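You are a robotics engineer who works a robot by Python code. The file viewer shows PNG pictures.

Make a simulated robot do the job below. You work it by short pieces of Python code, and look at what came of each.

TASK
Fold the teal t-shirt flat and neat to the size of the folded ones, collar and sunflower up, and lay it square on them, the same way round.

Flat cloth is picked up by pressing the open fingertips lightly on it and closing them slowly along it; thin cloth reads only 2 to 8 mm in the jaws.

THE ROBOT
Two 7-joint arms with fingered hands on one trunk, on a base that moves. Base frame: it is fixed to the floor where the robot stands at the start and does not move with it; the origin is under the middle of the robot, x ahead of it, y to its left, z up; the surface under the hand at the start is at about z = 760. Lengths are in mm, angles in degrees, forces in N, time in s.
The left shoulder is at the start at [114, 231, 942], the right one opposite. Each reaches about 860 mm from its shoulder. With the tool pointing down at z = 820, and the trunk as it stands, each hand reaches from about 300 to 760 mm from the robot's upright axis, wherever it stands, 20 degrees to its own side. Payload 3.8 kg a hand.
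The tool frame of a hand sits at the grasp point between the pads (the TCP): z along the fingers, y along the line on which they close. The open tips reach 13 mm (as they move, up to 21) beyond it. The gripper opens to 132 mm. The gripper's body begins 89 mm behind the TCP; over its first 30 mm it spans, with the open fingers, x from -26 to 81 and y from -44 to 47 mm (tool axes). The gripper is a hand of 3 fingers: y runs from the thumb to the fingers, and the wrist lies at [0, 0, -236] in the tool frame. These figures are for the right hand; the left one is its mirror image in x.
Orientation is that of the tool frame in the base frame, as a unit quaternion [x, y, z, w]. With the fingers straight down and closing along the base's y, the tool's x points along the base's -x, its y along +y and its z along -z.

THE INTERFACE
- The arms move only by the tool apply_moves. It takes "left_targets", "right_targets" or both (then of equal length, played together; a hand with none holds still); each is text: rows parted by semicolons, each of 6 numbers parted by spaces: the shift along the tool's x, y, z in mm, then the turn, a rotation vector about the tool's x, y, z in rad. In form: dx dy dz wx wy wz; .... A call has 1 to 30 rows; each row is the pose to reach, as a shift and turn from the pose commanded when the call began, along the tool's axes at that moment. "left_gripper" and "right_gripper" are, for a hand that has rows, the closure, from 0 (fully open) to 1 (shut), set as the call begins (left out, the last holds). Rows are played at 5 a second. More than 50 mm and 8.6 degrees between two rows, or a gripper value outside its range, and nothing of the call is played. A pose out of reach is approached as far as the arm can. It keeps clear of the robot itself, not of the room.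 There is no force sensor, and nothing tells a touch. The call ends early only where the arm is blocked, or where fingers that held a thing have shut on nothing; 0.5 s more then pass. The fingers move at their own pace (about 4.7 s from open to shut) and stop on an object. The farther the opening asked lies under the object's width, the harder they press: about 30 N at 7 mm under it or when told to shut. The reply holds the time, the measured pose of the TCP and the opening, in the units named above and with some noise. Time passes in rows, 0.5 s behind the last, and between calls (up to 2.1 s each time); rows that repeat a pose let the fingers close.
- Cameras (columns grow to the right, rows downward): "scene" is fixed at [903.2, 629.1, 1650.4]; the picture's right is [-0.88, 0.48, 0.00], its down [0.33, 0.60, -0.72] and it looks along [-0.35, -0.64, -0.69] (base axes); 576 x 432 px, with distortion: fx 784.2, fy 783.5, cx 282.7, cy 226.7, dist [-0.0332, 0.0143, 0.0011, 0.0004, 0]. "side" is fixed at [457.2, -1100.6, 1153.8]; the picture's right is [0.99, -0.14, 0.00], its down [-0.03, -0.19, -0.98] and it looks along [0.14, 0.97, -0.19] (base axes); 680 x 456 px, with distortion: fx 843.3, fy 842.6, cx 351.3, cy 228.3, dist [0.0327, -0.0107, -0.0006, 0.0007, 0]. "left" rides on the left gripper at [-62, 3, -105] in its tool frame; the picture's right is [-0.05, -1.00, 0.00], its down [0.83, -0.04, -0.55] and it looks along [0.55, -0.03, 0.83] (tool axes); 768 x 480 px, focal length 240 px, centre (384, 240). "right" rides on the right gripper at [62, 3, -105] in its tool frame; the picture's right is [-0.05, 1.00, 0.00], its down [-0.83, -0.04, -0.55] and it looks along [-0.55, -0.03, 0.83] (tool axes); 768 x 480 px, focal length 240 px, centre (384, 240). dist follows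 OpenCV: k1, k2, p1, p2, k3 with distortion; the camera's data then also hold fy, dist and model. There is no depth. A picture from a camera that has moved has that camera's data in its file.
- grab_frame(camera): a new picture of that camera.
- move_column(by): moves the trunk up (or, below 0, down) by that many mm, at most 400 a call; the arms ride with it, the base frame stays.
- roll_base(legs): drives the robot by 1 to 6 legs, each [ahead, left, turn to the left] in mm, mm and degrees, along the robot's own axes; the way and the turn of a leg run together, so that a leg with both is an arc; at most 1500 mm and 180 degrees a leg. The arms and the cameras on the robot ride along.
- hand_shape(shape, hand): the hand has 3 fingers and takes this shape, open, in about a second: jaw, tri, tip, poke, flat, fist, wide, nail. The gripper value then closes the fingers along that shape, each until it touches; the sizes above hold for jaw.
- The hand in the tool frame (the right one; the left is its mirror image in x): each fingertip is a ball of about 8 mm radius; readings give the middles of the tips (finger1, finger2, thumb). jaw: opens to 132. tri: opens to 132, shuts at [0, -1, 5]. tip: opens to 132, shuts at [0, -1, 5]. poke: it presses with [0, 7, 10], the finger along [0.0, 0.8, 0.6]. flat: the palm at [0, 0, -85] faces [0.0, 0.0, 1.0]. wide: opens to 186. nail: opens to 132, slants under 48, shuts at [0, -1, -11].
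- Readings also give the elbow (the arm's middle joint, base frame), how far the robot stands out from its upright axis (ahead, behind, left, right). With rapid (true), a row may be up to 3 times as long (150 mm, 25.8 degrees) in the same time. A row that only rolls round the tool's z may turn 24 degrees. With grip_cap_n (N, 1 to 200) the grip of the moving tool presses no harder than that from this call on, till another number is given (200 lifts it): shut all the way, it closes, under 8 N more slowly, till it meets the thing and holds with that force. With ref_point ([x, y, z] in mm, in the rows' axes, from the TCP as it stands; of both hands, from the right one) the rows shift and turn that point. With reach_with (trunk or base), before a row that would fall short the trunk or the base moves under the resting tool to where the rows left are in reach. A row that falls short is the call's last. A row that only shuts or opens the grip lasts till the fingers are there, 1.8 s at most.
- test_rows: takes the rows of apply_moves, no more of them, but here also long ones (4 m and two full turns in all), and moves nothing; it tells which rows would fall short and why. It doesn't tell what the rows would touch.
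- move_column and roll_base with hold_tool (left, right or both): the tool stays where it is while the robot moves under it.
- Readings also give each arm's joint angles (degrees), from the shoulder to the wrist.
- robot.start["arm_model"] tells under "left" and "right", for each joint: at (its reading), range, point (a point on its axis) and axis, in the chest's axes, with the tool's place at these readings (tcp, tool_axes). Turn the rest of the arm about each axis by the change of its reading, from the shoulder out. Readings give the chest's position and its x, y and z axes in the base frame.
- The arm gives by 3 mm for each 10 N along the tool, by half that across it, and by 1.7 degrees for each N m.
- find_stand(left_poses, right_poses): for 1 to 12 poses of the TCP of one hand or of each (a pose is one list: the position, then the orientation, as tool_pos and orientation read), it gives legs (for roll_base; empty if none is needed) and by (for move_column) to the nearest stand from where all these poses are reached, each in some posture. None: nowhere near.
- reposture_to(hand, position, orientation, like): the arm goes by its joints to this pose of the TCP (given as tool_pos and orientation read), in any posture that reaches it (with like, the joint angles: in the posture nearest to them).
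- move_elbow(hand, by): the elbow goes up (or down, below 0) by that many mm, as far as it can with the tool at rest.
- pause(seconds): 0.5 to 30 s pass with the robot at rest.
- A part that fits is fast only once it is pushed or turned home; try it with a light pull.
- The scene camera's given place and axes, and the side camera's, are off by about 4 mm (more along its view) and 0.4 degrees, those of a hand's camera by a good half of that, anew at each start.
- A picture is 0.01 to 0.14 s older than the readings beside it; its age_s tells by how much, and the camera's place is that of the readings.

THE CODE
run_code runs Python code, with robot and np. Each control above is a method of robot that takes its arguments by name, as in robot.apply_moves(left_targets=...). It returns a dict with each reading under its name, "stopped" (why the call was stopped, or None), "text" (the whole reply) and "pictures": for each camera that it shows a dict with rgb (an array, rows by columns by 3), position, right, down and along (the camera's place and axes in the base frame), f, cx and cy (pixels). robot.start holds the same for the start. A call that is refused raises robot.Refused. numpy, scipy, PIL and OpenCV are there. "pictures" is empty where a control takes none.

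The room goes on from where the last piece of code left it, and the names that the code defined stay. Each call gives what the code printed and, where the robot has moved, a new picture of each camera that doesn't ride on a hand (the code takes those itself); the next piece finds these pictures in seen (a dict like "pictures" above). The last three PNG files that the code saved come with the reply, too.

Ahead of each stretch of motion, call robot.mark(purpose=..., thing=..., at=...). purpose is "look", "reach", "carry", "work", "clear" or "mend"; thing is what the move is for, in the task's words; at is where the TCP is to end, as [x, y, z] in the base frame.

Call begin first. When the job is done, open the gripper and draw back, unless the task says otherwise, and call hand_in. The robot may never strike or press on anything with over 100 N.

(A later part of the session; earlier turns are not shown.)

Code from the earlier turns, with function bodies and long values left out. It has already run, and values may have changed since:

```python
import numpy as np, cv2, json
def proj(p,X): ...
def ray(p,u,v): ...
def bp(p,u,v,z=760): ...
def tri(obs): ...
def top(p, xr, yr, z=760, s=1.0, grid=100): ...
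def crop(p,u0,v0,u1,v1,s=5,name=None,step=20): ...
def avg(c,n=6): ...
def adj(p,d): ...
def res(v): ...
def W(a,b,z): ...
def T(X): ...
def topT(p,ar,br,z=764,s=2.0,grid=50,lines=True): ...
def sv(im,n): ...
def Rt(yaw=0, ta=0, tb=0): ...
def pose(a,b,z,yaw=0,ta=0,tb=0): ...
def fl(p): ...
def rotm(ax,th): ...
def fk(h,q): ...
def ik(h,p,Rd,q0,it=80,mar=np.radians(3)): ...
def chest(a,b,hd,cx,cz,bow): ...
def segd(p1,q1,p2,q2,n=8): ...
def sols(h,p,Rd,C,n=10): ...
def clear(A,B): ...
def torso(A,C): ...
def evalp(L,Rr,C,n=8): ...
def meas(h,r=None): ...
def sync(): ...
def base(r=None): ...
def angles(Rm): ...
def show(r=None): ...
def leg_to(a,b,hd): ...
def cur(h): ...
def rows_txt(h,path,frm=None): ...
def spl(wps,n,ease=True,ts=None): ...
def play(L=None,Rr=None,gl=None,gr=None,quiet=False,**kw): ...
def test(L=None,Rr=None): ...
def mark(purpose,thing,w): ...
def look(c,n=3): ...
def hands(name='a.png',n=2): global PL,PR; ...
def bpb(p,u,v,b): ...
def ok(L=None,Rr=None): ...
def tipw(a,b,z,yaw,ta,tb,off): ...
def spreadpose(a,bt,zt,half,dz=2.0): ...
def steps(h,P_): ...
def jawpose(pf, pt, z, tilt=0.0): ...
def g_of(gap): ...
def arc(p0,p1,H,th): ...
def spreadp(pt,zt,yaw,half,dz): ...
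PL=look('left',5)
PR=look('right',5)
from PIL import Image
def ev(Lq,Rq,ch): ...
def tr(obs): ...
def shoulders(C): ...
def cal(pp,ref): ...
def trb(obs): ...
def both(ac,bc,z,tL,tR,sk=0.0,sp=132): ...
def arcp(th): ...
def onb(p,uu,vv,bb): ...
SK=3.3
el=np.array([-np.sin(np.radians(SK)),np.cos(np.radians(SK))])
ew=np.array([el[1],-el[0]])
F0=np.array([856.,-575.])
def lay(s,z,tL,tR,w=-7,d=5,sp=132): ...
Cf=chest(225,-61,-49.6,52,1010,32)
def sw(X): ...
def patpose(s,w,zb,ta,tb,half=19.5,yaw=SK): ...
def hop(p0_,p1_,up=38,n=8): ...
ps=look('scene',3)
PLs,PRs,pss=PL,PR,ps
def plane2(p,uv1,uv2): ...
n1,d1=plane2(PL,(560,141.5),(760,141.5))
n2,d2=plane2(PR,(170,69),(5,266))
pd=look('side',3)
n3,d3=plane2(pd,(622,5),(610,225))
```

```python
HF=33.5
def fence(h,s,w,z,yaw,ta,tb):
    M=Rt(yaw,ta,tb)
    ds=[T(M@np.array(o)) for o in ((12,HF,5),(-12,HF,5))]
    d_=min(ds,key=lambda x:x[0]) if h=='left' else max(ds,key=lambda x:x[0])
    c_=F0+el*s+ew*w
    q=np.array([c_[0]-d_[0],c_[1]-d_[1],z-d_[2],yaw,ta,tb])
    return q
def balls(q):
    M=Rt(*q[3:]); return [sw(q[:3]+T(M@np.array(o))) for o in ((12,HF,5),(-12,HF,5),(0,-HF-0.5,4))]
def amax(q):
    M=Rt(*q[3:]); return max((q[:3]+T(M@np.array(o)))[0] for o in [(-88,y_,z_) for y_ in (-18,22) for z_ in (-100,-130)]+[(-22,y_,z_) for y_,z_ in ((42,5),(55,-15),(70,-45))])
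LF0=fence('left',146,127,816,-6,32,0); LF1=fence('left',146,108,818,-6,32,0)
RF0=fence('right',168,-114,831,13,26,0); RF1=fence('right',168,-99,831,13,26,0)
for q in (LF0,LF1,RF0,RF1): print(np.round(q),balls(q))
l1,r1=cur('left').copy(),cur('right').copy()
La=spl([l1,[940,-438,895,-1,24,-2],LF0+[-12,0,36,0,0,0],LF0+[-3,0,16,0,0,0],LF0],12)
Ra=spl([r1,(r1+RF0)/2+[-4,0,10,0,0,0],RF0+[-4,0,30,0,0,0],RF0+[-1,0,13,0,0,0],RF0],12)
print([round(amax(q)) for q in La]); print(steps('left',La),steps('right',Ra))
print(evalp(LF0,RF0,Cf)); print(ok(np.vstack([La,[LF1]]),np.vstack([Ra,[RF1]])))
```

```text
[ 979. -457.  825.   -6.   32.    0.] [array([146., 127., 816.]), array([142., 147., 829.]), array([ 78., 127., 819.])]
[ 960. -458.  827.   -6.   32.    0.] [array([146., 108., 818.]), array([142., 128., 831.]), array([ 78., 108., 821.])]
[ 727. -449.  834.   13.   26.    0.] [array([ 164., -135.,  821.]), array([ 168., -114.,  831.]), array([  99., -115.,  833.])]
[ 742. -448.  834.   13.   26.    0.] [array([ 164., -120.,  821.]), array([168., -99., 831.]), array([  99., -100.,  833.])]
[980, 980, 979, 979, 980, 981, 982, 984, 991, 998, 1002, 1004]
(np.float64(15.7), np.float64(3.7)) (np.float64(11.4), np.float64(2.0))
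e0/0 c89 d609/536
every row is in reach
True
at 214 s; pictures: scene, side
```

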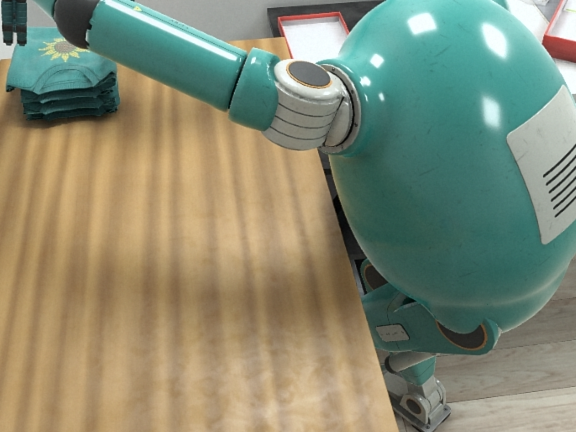

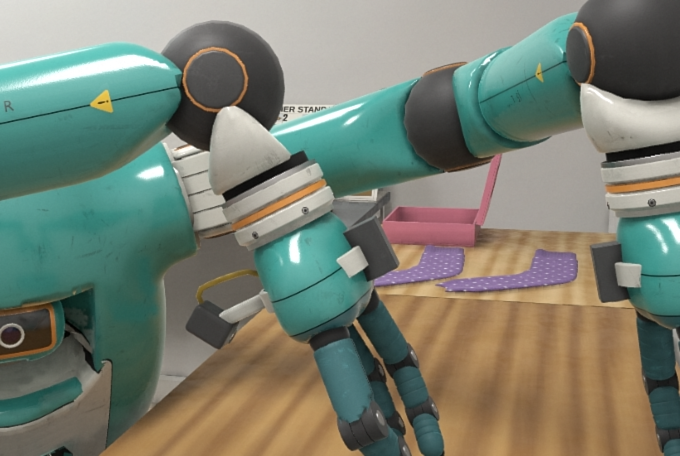

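```python
mark('work','teal t-shirt: square the side edges with the stack',LF1)
if ok(La,Ra): play(La,Ra,gl=g_of(51),gr=g_of(51))
hands('a.png')
ps=look('scene',3); crop(ps,0,0,160,150,6,'s.png')
```

```text
every row is in reach
t 217.3 stopped None base [225.2 -61.2 -49.6] chest [ 260. -102. 1010.] bow 32.0 [-309.0, 173.0]
  left [ 979.1 -456.8  823.7] [-5.7 32.   0.1] err [ 0.2 -0.3 -1. ] gap 50.6 tips [[-11.4, 33.9, 5.7], [12.1, 32.9, 5.8], [0.5, -34.9, 3.6]] 
     q [122.8, 42.8, -93.3, 36.1, -103.8, 74.8, -21.7] elb [ 719. -191. 1041.]
  right [ 726.4 -449.2  833.8] [13.  25.8 -0.1] err [-0.2  0.   0.1] gap 50.6 tips [[12.3, 33.4, 5.2], [-11.9, 33.5, 4.9], [0.0, -34.2, 4.2]] 
     q [122.1, 28.6, -72.5, 72.0, 81.4, -69.3, -81.2] elb [ 335. -524. 1028.]
at 217 s; pictures: scene, side, a.png, s.png
```

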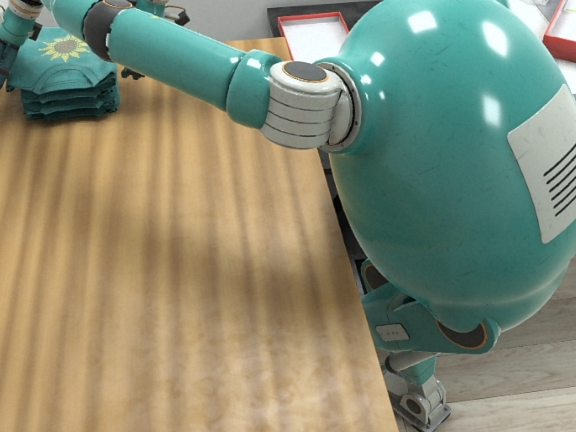

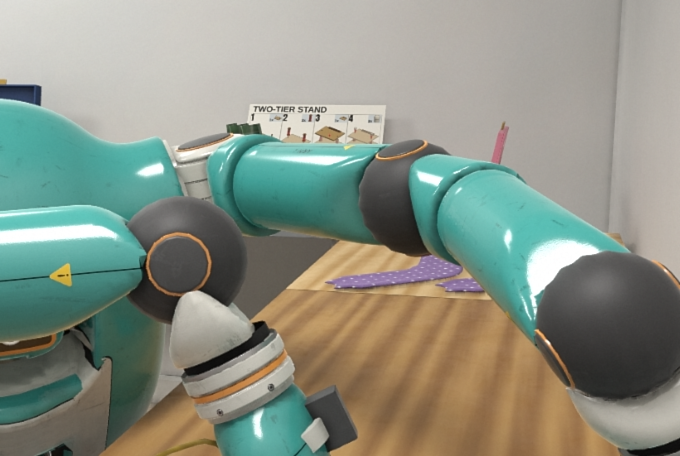

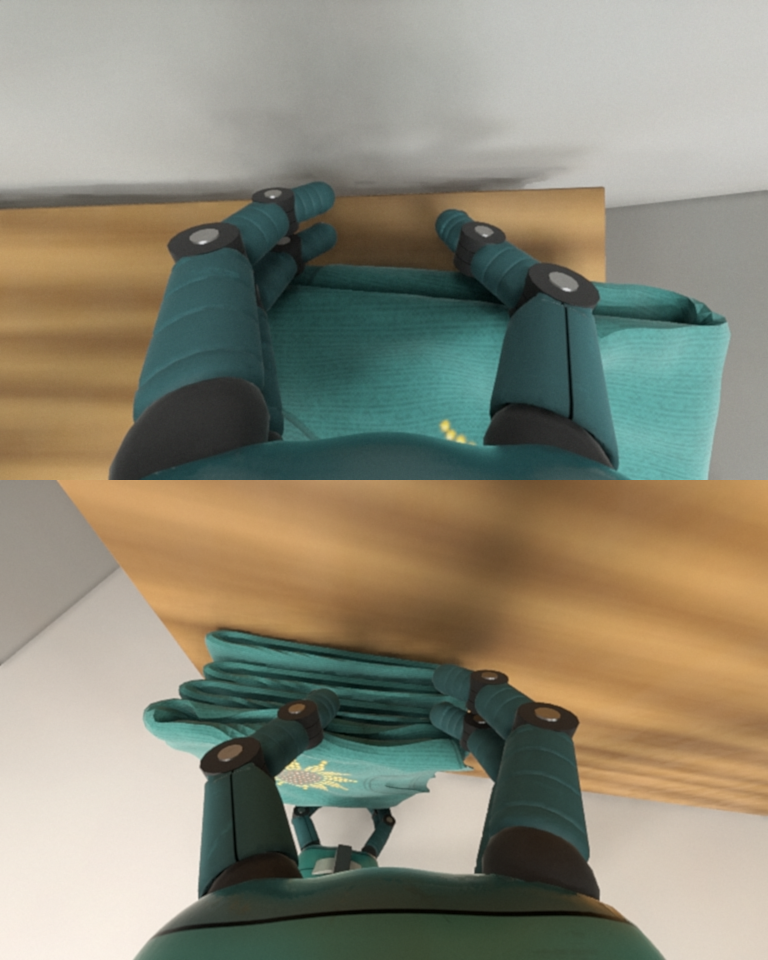

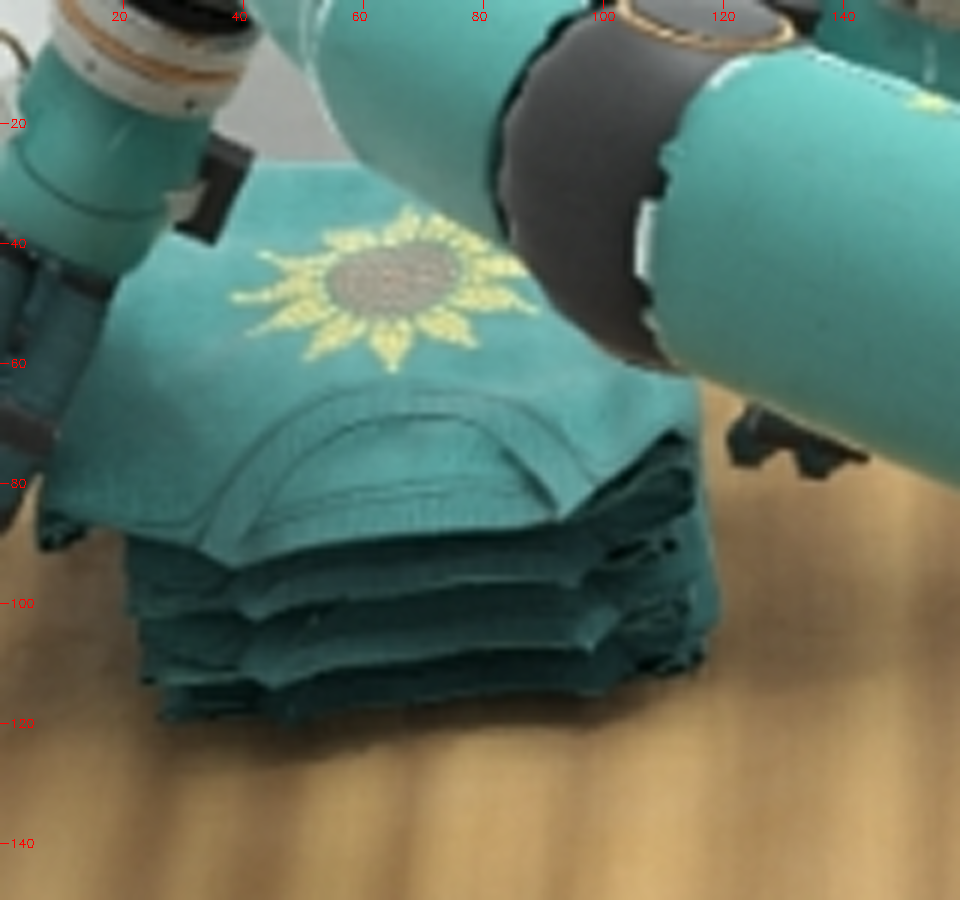

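```python
PLb,PRb,psb=PL,PR,ps
print('far hem seam',tr([(PL,325,266),(PLs,383,136)]), 'far fold',sw(tr([(PL,728,322),(PLs,574,186)])[0]))
print('near fold',sw(tr([(PR,145,232),(PRs,181,132)])[0]),'near sh',sw(tr([(PR,461,262),(PRs,422,113)])[0]))
Lb=spl([cur('left').copy(),LF1],7); Rb=spl([cur('right').copy(),RF1],7)
if ok(Lb,Rb): play(Lb,Rb)
hands('a.png')
ps=look('scene',3); crop(ps,0,0,160,150,6,'s.png')
```

```text
far hem seam (array([ 959.9, -422.2,  813.9]), array([[-0.5, -1.2],
       [ 0.3,  0.9]])) far fold [-19.  80. 850.]
near fold [ -7. -89. 834.] near sh [179. -99. 837.]
every row is in reach
t 219.0 stopped None base [225.2 -61.1 -49.6] chest [ 259. -102. 1010.] bow 32.0 [-309.0, 173.0]
  left [ 959.7 -457.4  827. ] [-5.7 32.   0.1] err [-0.2  0.2  0.3] gap 50.6 tips [[-11.4, 33.9, 5.7], [12.1, 32.9, 5.8], [0.5, -34.9, 3.6]] 
     q [123.8, 45.5, -93.8, 44.5, -104.6, 76.7, -16.2] elb [ 727. -180. 1050.]
  right [ 741.4 -448.6  834.5] [13.  25.8 -0.1] err [-0.2 -0.3  0.8] gap 50.8 tips [[12.3, 33.4, 5.2], [-11.9, 33.5, 4.9], [0.0, -34.2, 4.2]] 
     q [122.7, 25.6, -72.1, 66.5, 81.9, -69.3, -83.8] elb [ 347. -512. 1027.]
at 219 s; pictures: scene, side, a.png, s.png
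```

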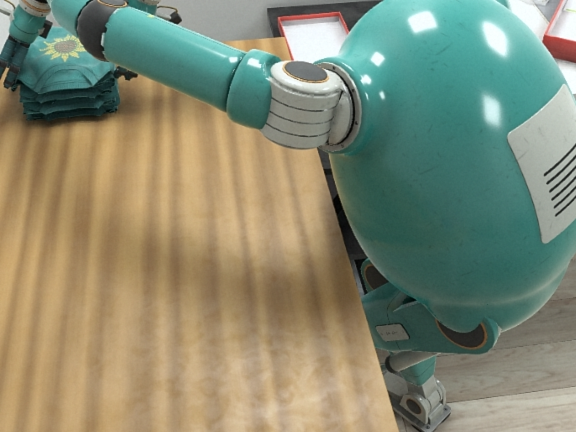

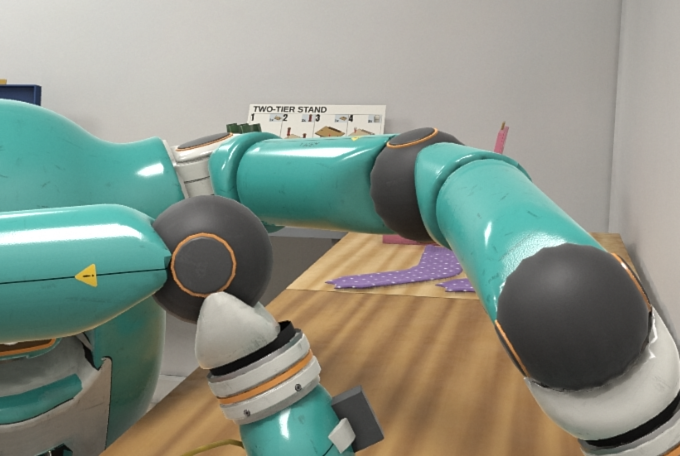

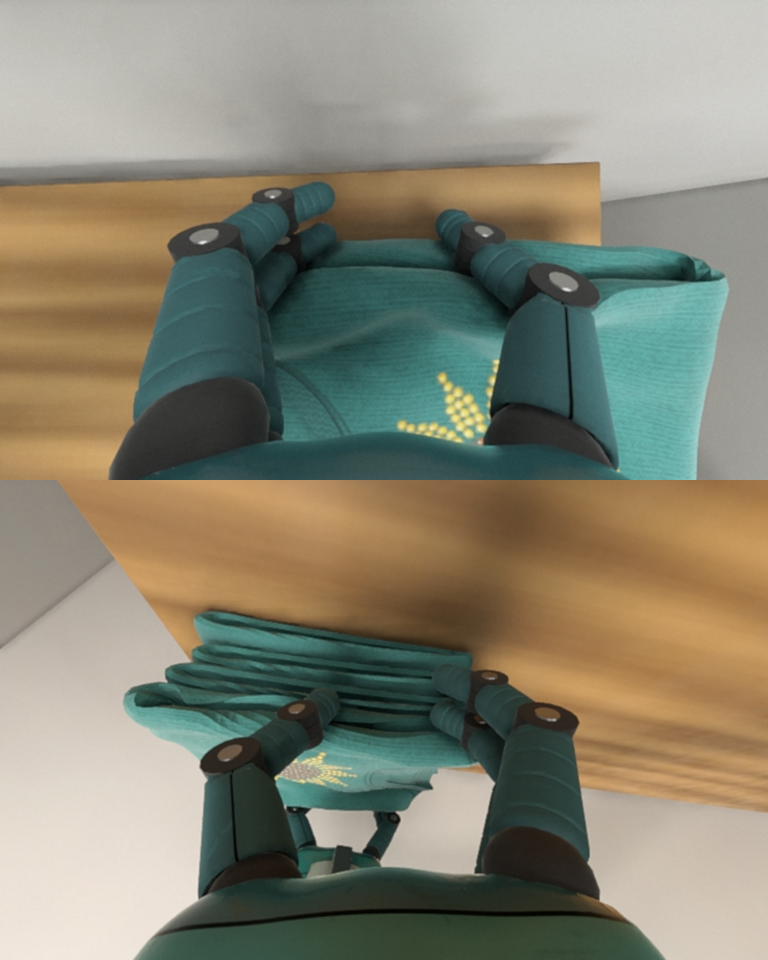

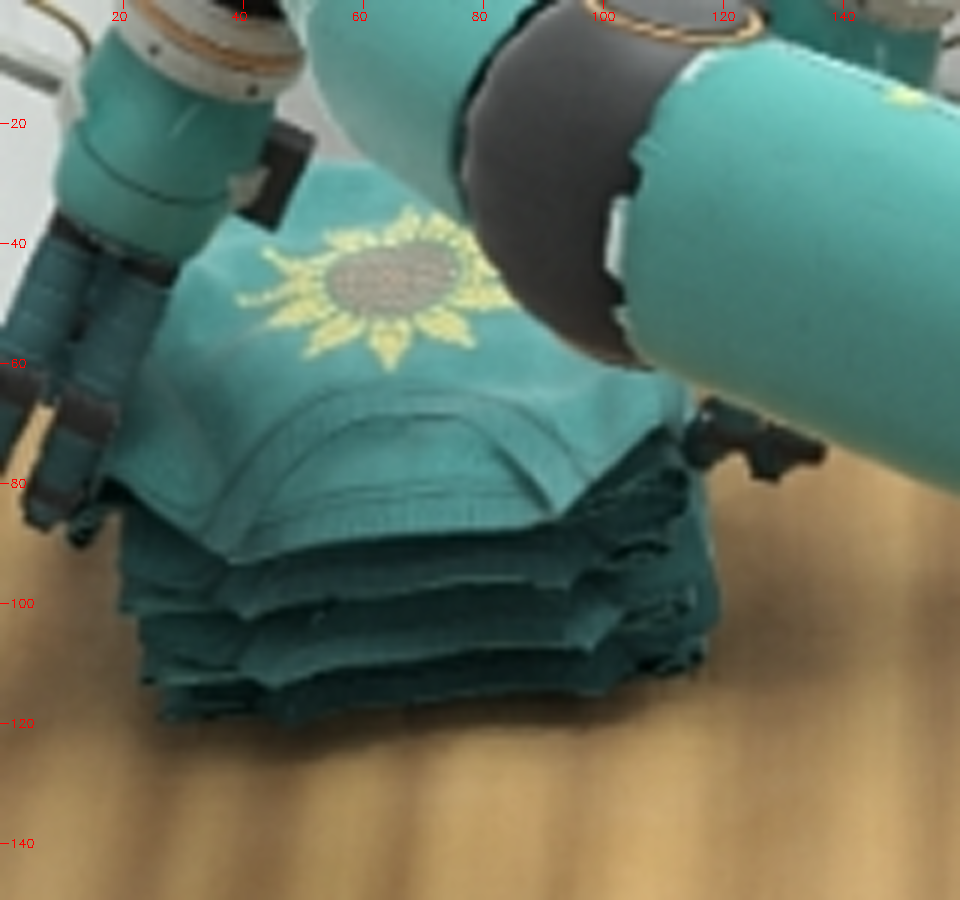

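```python
LF2=fence('left',146,103,814,-6,32,0)
l1,r1=cur('left').copy(),cur('right').copy()
Lb=np.vstack([spl([l1,LF2],3),[LF2]*3]); Rb=np.array([r1]*6)
if ok(Lb,Rb): play(Lb,Rb)
le=np.array([935,-440,925,0,22,-3.]); re=np.array([735,-430,925,SK,26,0.])
Lo=fence('left',146,122,822,-6,32,0)
Lb=spl([LF2,Lo,Lo+[-3,0,25,0,0,0],Lo+[-18,5,60,2,-3,-1],le],12)
Rb=spl([r1,RF0+[3,0,3,0,0,0],RF0+[0,0,28,0,0,0],RF0+[2,8,60,-4,0,0],re],12)
print([round(amax(q)) for q in Lb])
mark('clear','teal t-shirt',le)
if ok(Lb,Rb): play(Lb,Rb)
hands('a.png')
ps=look('scene',3); crop(ps,0,0,160,150,6,'s.png')
```

```text
every row is in reach
t 220.5 stopped None base [225.2 -61.2 -49.6] chest [ 259. -102. 1010.] bow 32.0 [-309.0, 173.0]
  left [ 955.3 -457.2  822.6] [-6.  31.9  0.1] err [ 0.4  0.7 -0.1] gap 50.6 tips [[-11.4, 33.9, 5.7], [11.6, 33.7, 5.1], [0.5, -34.9, 3.6]] 
     q [123.6, 45.9, -94.0, 46.3, -104.9, 76.7, -14.9] elb [ 728. -178. 1049.]
  right [ 741.5 -448.8  834.2] [13.  25.8 -0.1] err [-0.  -0.5  0.5] gap 50.6 tips [[12.3, 33.4, 5.2], [-11.9, 33.4, 4.7], [0.0, -34.2, 4.2]] 
     q [122.7, 25.6, -72.1, 66.5, 81.9, -69.3, -83.8] elb [ 347. -512. 1027.]
[991, 999, 998, 996, 991, 988, 985, 983, 982, 981, 980, 979]
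every row is in reach
t 223.9 stopped None base [225.2 -61.1 -49.6] chest [ 260. -102. 1009.] bow 32.0 [-309.0, 173.0]
  left [ 934.2 -440.1  925.3] [-0.1 22.  -3. ] err [-0.8 -0.1  0.3] gap 50.6 tips [[-11.4, 33.9, 5.7], [11.6, 34.1, 6.1], [0.5, -34.9, 3.6]] 
     q [131.8, 51.5, -87.3, 46.0, -95.9, 87.6, -17.9] elb [ 733. -155. 1100.]
  right [ 734.8 -430.4  925.5] [ 3.5 26.1  0.1] err [-0.2 -0.4  0.5] gap 50.8 tips [[12.3, 33.4, 5.2], [-11.9, 33.4, 4.7], [0.0, -34.2, 4.2]] 
     q [130.8, 26.6, -68.3, 66.7, 86.8, -76.8, -73.2] elb [ 347. -504. 1076.]
at 224 s; pictures: scene, side, a.png, s.png
```

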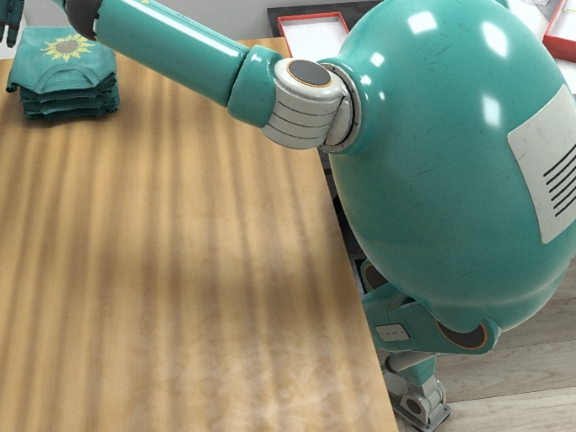

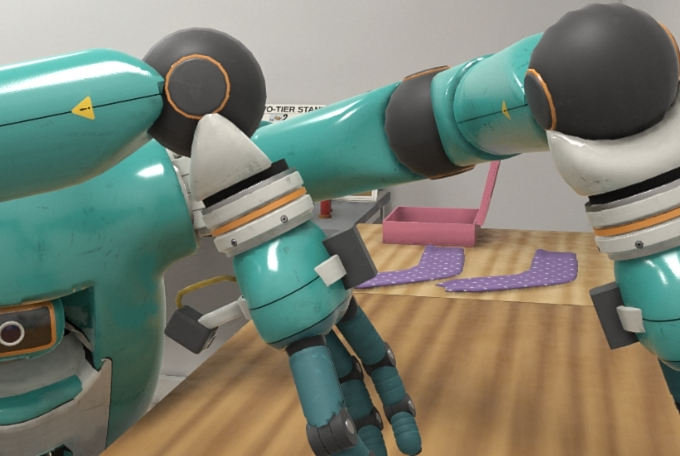

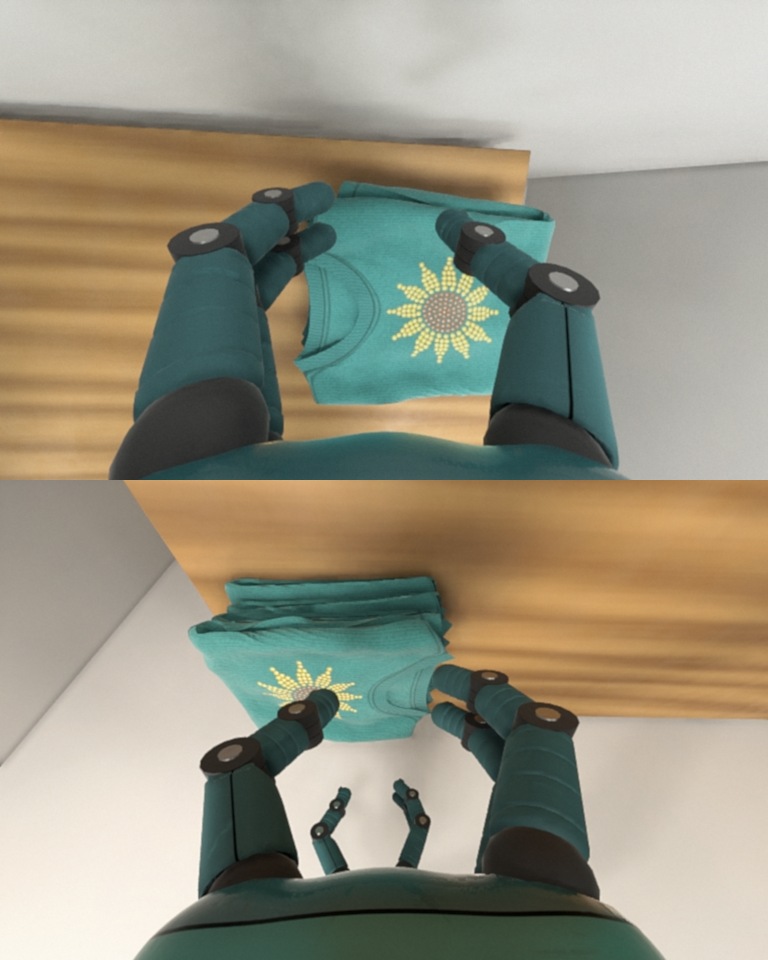

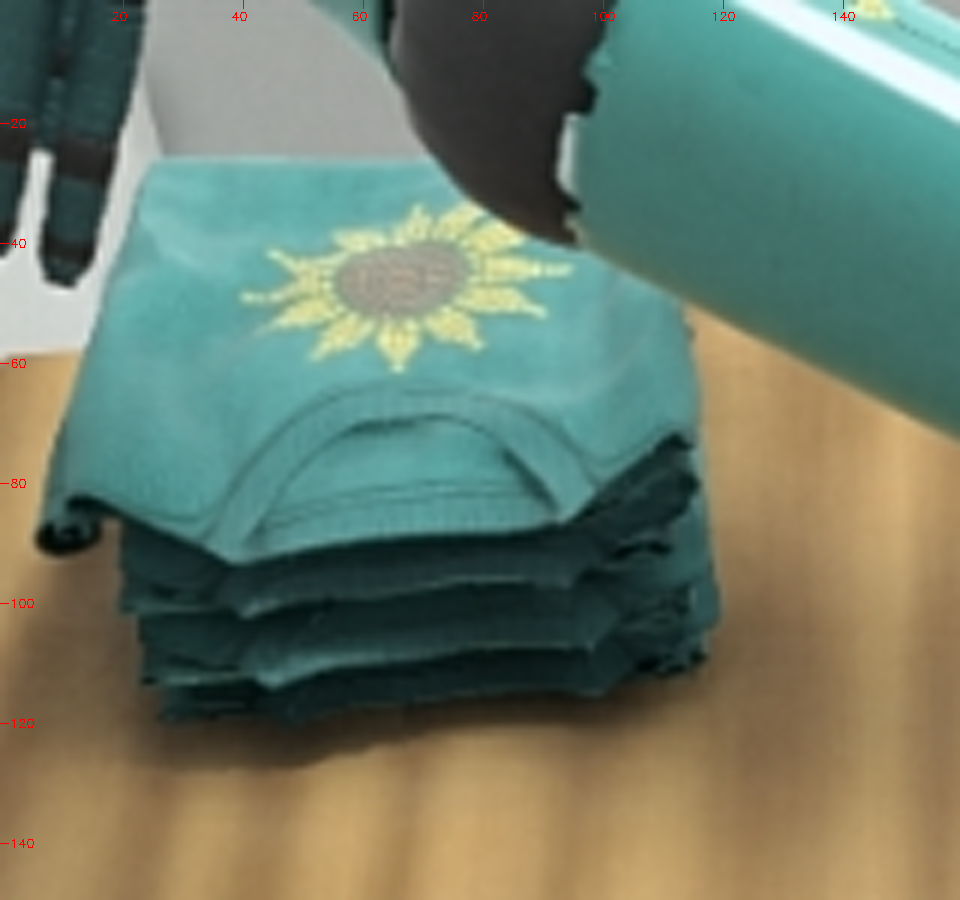

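```python
crop(PL,325,165,565,260,4.5,'a.png',step=10)
print('hem corner',[sw(T(bp(PL,342,182,z))) for z in (805,812,820)], 'tri',sw(tr([(PL,342,182),(ps,6.5,89)])[0]))
print('hem edge',[sw(T(bp(PL,uu,vv,813))) for uu,vv in ((360,182),(400,187),(440,194),(490,200),(535,207))])
print('collar edge',[sw(T(bp(PL,uu,vv,833))) for uu,vv in ((345,197),(400,200),(430,206),(510,220),(553,222))])
def chain(q):
    M=Rt(*q[3:]); out=[]
    for sx in (12,-12):
        out.append([sw(q[:3]+T(M@np.array([sx,y_,z_]))) for y_,z_ in ((HF,5),(47,-16),(62,-46))])
    out.append([sw(q[:3]+T(M@np.array([0,-y_,z_]))) for y_,z_ in ((HF,4),(47,-16),(62,-46))])
    return np.array(out)
G0=fence('left',148,127,803,0,32,-22); G1=fence('left',148,102,820,0,32,-22)
print(np.round(G0),amax(G0)); print(chain(G0)); print(chain(G1))
```

```text
hem corner [array([162., 112., 805.]), array([162., 112., 812.]), array([161., 112., 820.])] tri [162. 113. 812.]
hem edge [array([145., 112., 813.]), array([107., 106., 813.]), array([ 68.,  99., 813.]), array([ 18.,  92., 813.]), array([-29.,  84., 813.])]
collar edge [array([158.,  99., 833.]), array([110.,  95., 833.]), array([ 83.,  89., 833.]), array([  8.,  75., 833.]), array([-34.,  71., 833.])]
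[ 978. -448.  825.    0.   32.  -22.] 1004.0441195643102
[[[148. 127. 803.]
  [169. 119. 815.]
  [194. 106. 833.]]

 [[149. 148. 815.]
  [170. 139. 827.]
  [195. 127. 845.]]

 [[ 87. 126. 834.]
  [ 83. 114. 854.]
  [ 80.  97. 883.]]]
[[[148. 102. 820.]
  [169.  94. 832.]
  [194.  81. 850.]]

 [[149. 123. 832.]
  [170. 114. 844.]
  [195. 102. 862.]]

 [[ 87. 101. 851.]
  [ 83.  89. 871.]
  [ 80.  72. 900.]]]
at 224 s; pictures: a.png
```

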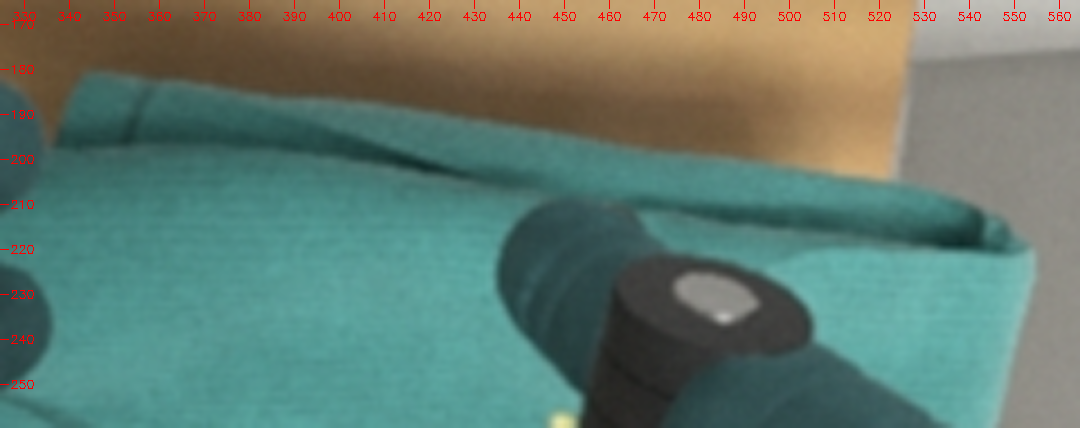

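```python
o_=(-6,32,-20)
G0=fence('left',153,127,803,*o_); G1=fence('left',153,102,816,*o_)
l1=cur('left').copy()
La=spl([l1,[950,-440,885,-3,28,-12],fence('left',153,118,842,*o_),fence('left',153,125,820,*o_),G0],10)
Lb=np.vstack([spl([G0,fence('left',153,119,805,*o_),G1],7),[G1]])
print([round(amax(q)) for q in La],steps('left',La))
mark('work','teal t-shirt: push the hem corner flush with the stack',G1)
if ok(np.vstack([La,Lb])): play(np.vstack([La,Lb]))
hands('a.png'); crop(PL,220,160,620,400,2.6,'a.png')
ps=look('scene',3); crop(ps,0,0,160,150,6,'s.png')
```

```text
[979, 980, 980, 982, 984, 987, 994, 1000, 1003, 1004] (np.float64(16.4), np.float64(4.4))
every row is in reach
t 227.6 stopped None base [225.2 -61.1 -49.6] chest [ 260. -102. 1009.] bow 32.0 [-309.0, 173.0]
  left [ 951.  -446.4  835.1] [ -6.   32.1 -20. ] err [ 0.6  0.2 -0.4] gap 50.6 tips [[-11.4, 33.9, 5.7], [11.6, 34.1, 6.1], [0.5, -34.9, 3.6]] 
     q [121.3, 65.8, -90.8, 76.4, -112.1, 61.0, 1.2] elb [ 776.  -78. 1062.]
  right [ 735.  -430.3  925.3] [ 3.6 26.1  0.2] err [-0.  -0.3  0.3] gap 50.8 tips [[12.3, 33.4, 5.2], [-11.9, 33.4, 4.7], [0.0, -34.2, 4.2]] 
     q [130.8, 26.6, -68.3, 66.7, 86.7, -76.8, -73.2] elb [ 347. -504. 1076.]
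at 228 s; pictures: scene, side, a.png, s.png
```

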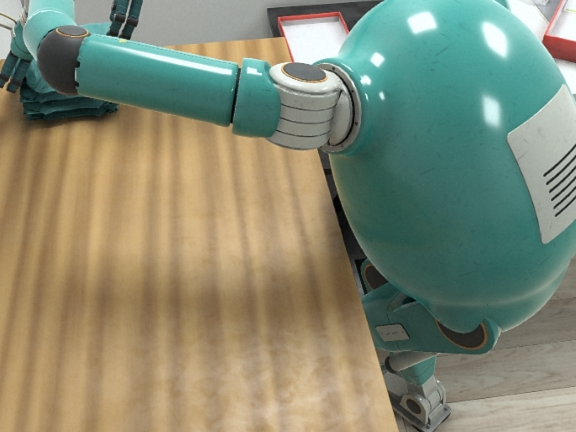

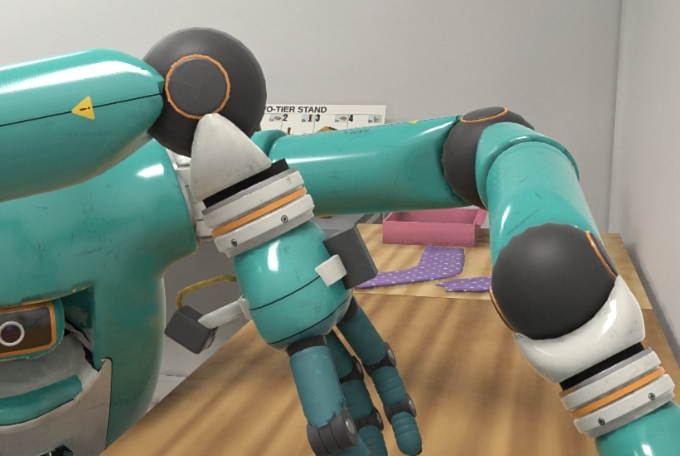

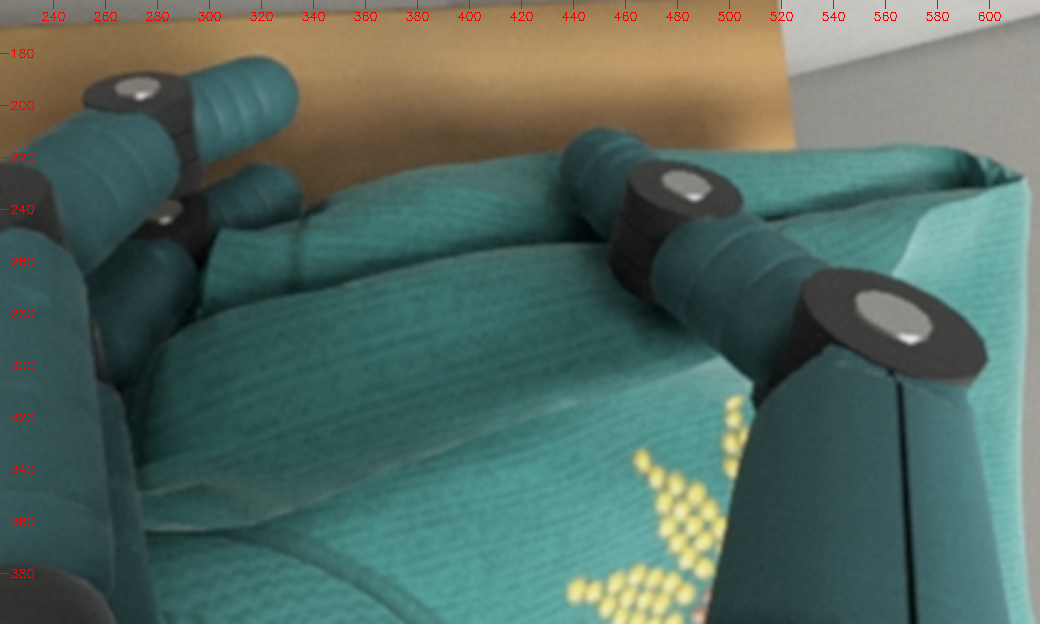

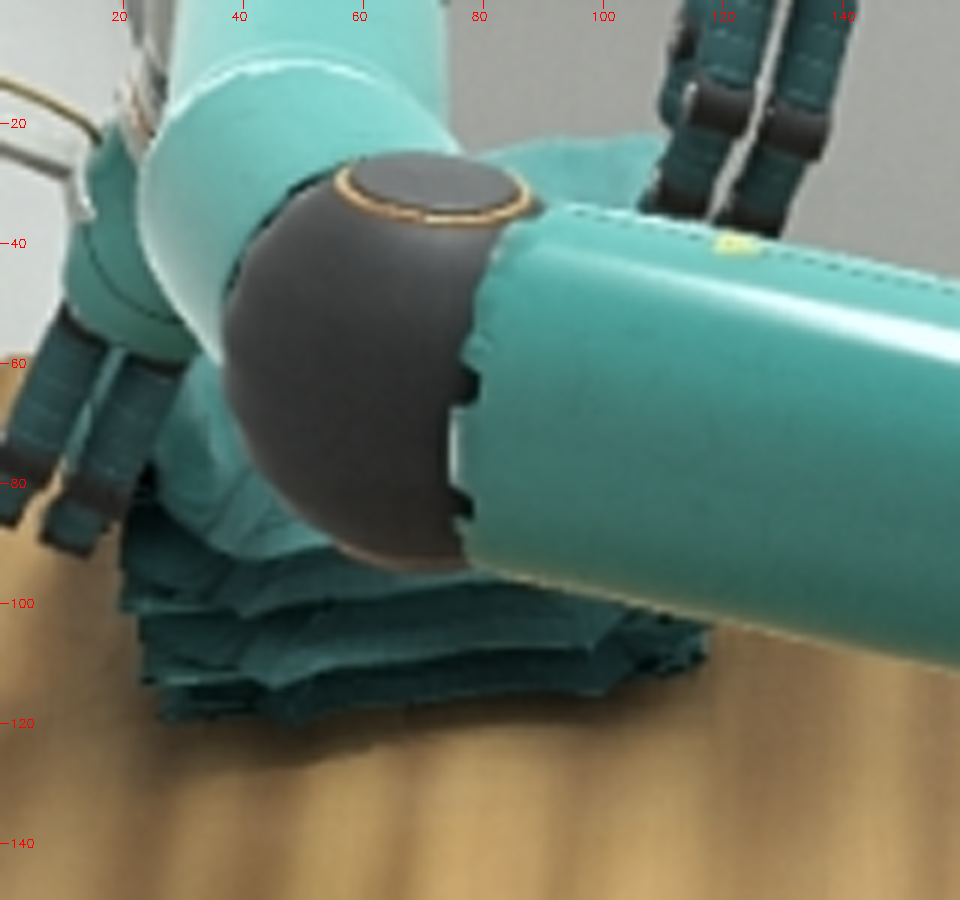

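```python
le=np.array([935,-440,925,0,22,-3.])
Lo=fence('left',156,122,818,*o_)
Lb=spl([cur('left').copy(),Lo,Lo+[-2,0,24,0,0,2],Lo+[-16,4,58,2,-3,8],le],12)
print([round(amax(q)) for q in Lb],steps('left',Lb))
mark('clear','teal t-shirt',le)
if ok(Lb): play(Lb)
hands('a.png')
ps=look('scene',3); crop(ps,0,0,160,150,6,'s.png')
```

```text
[991, 999, 998, 996, 992, 988, 985, 983, 981, 980, 980, 979] (np.float64(15.2), np.float64(2.6))
every row is in reach
t 230.4 stopped None base [225.2 -61.2 -49.6] chest [ 260. -102. 1009.] bow 32.0 [-309.0, 173.0]
  left [ 934.2 -439.8  925.4] [ 0.2 22.2 -3.2] err [-0.8  0.2  0.4] gap 50.6 tips [[-11.4, 33.9, 5.7], [11.6, 34.1, 6.1], [0.5, -34.9, 3.6]] 
     q [131.9, 51.9, -87.5, 46.6, -95.8, 87.4, -17.3] elb [ 734. -153. 1100.]
  right [ 735.  -430.2  925.4] [ 3.6 26.1  0.2] err [-0.  -0.2  0.4] gap 50.8 tips [[12.3, 33.4, 5.2], [-11.9, 33.4, 4.7], [0.0, -34.2, 4.2]] 
     q [130.8, 26.6, -68.3, 66.7, 86.7, -76.8, -73.2] elb [ 347. -504. 1076.]
at 230 s; pictures: scene, side, a.png, s.png
```

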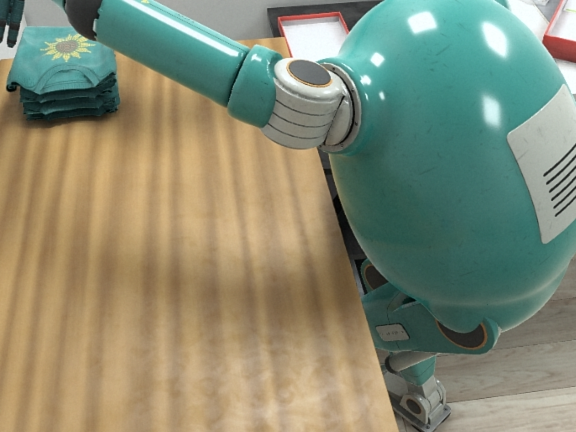

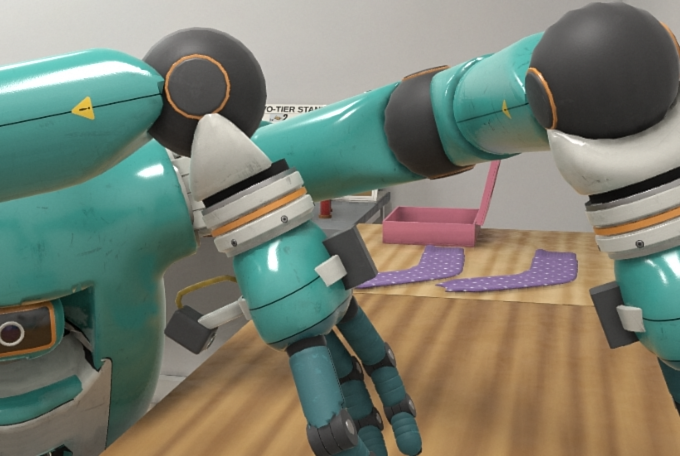

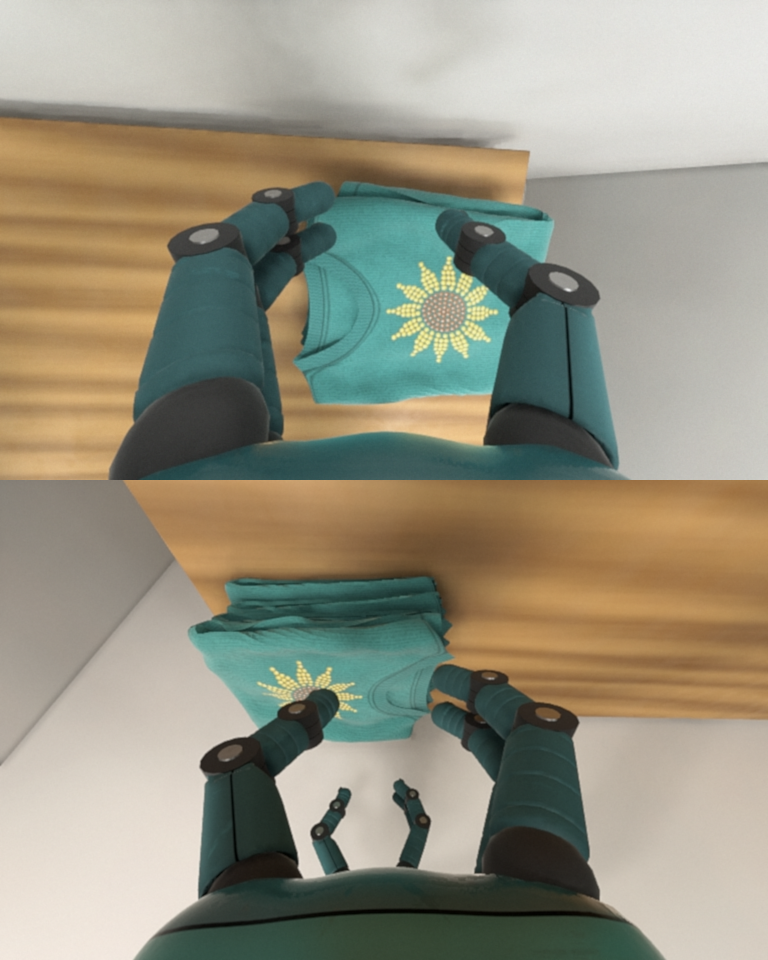

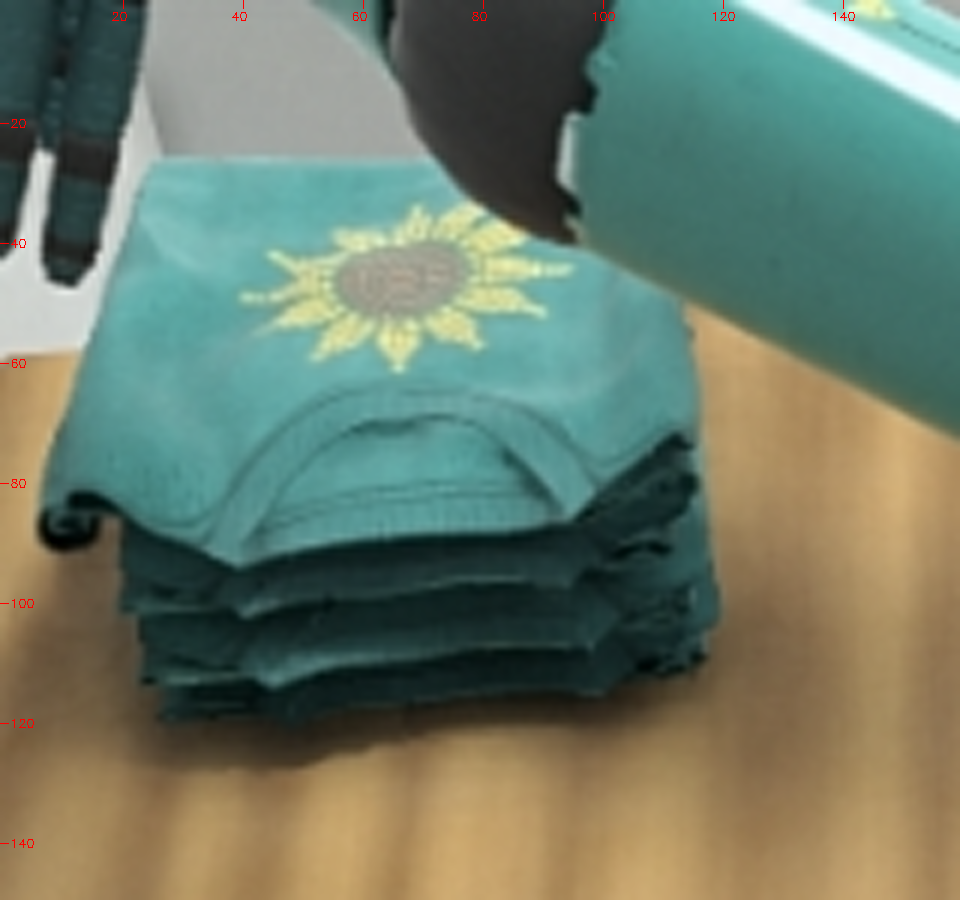

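```python
le=np.array([730,-290,965,0,16,-12.]); re=np.array([585,-420,960,0,18,0.])
mark('clear','teal t-shirt',le)
l1,r1=cur('left').copy(),cur('right').copy()
Lb=spl([l1,le],12); Rb=spl([r1,re],12)
print(evalp(le,re,Cf),steps('left',Lb),steps('right',Rb))
if ok(Lb,Rb): play(Lb,Rb,gl=0.0,gr=0.0)
hands('a.png')
ps=look('scene',4); crop(ps,0,0,160,150,6,'s.png')
Image.fromarray(ps['rgb'].astype(np.uint8)).resize((1152,864),Image.LANCZOS).save('s2.png')
```

```text
e0/0 c105 d369/452 (np.float64(27.4), np.float64(1.1)) (np.float64(16.4), np.float64(0.9))
every row is in reach
t 233.2 stopped None base [225.2 -61.1 -49.6] chest [ 260. -102. 1010.] bow 31.9 [-309.0, 173.0]
  left [ 729.7 -289.9  964.2] [  0.   16.1 -11.8] err [-0.3  0.1 -0.8] gap 131.8 tips [[-12.4, 74.1, 5.2], [11.9, 74.0, 4.8], [0.1, -74.3, 4.2]] 
     q [139.8, 86.0, -80.2, 120.0, -82.7, 92.5, 24.1] elb [ 768.   34. 1140.]
  right [ 584.9 -420.3  959.8] [ 0.2 18.4 -0.3] err [-0.1 -0.3 -0.2] gap 131.6 tips [[11.5, 74.0, 4.6], [-12.5, 74.1, 5.5], [0.4, -75.4, 4.2]] 
     q [131.3, 45.8, -64.4, 98.4, 96.0, -88.7, -55.9] elb [ 260. -564. 1106.]
at 233 s; pictures: scene, side, a.png, s.png, s2.png
```

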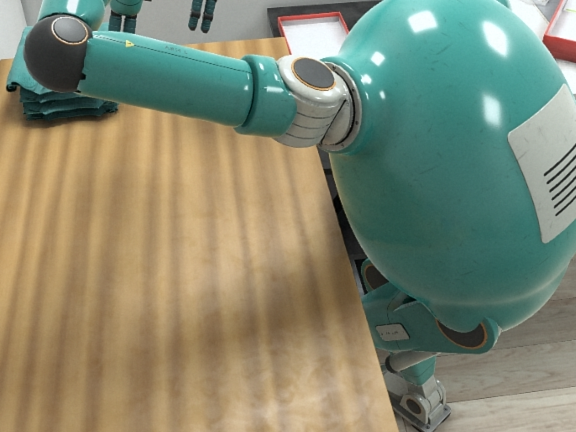

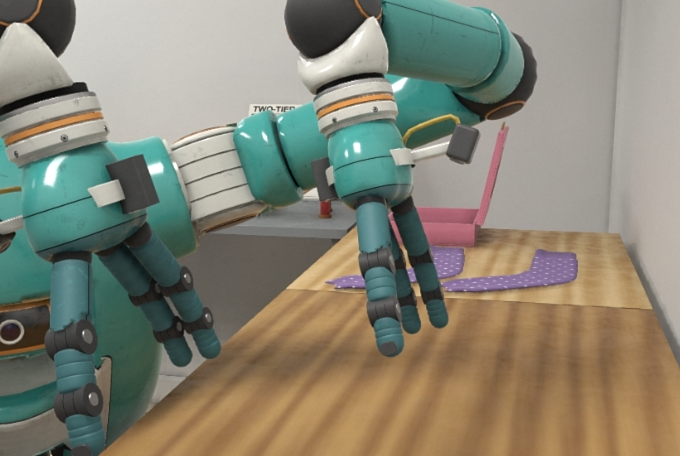

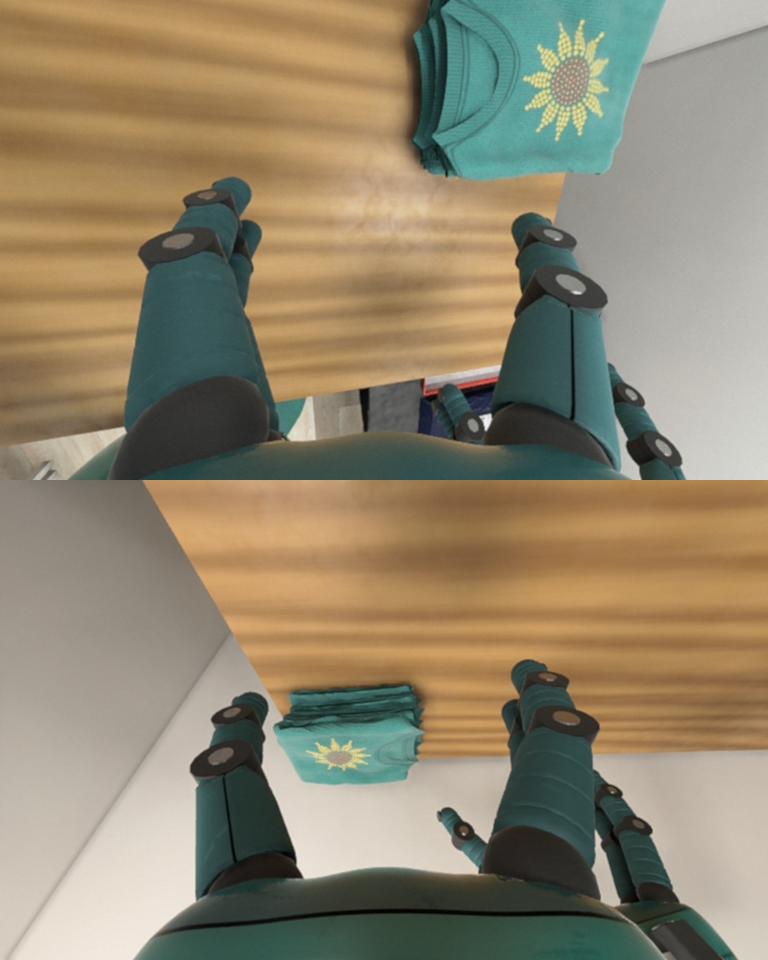

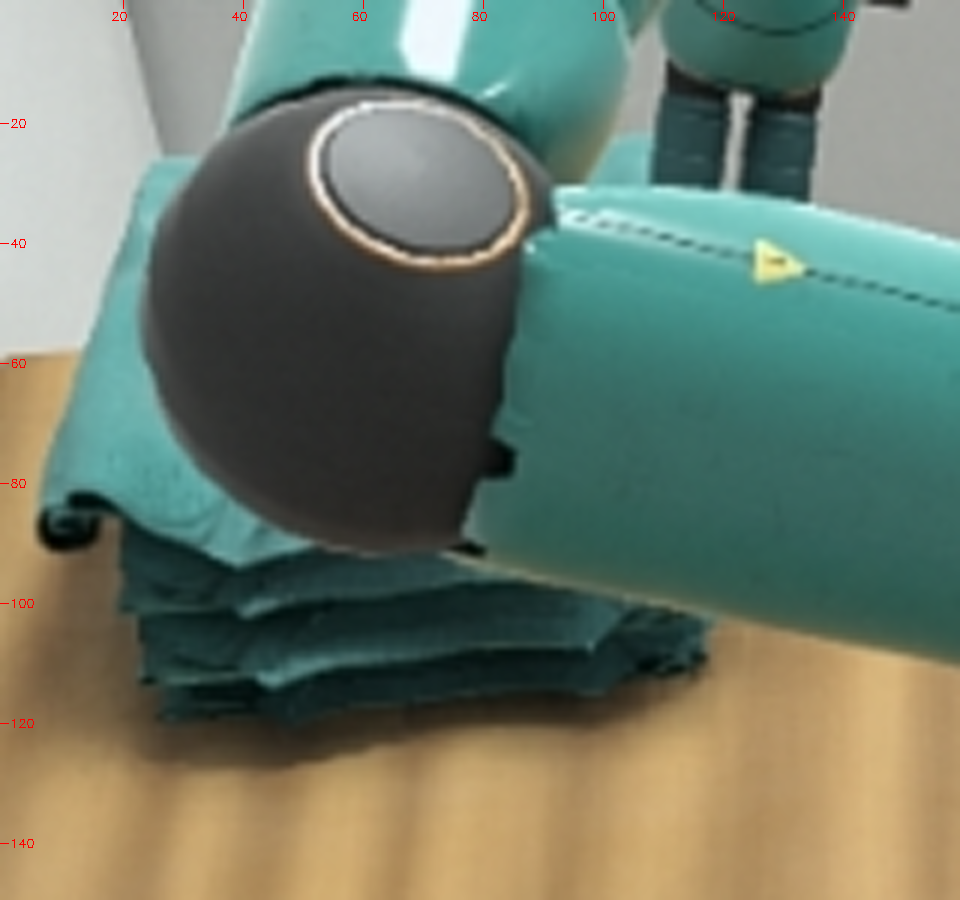

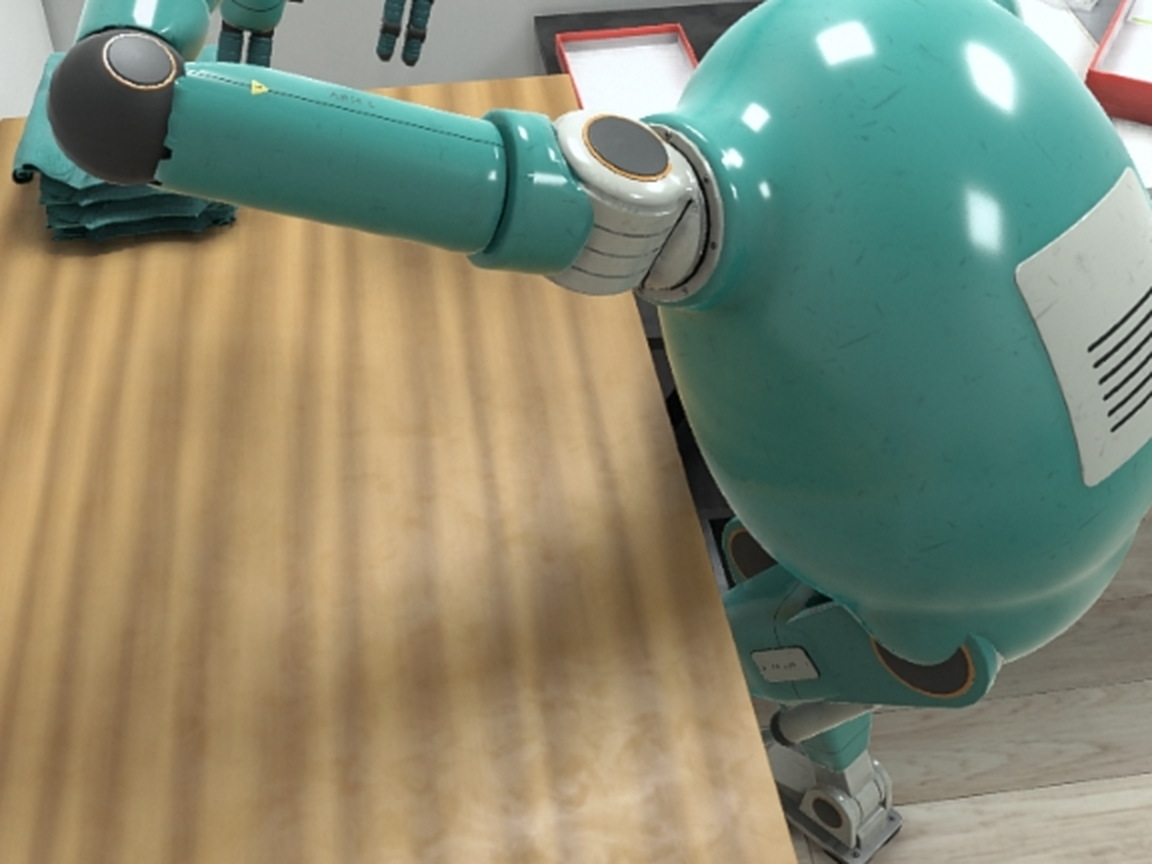

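```python
crop(PL,400,0,680,195,3.8,'a.png'); crop(PR,260,190,440,320,6,'b.png')
print('flower',sw(tr([(PL,570,82),(PR,340,277)])[0]),'near fold',sw(tr([(PL,610,170),(PR,274,248)])[0]))
```

```text
flower [ 71.  -9. 843.] near fold [ -2. -99. 845.]
at 233 s; pictures: a.png, b.png
```

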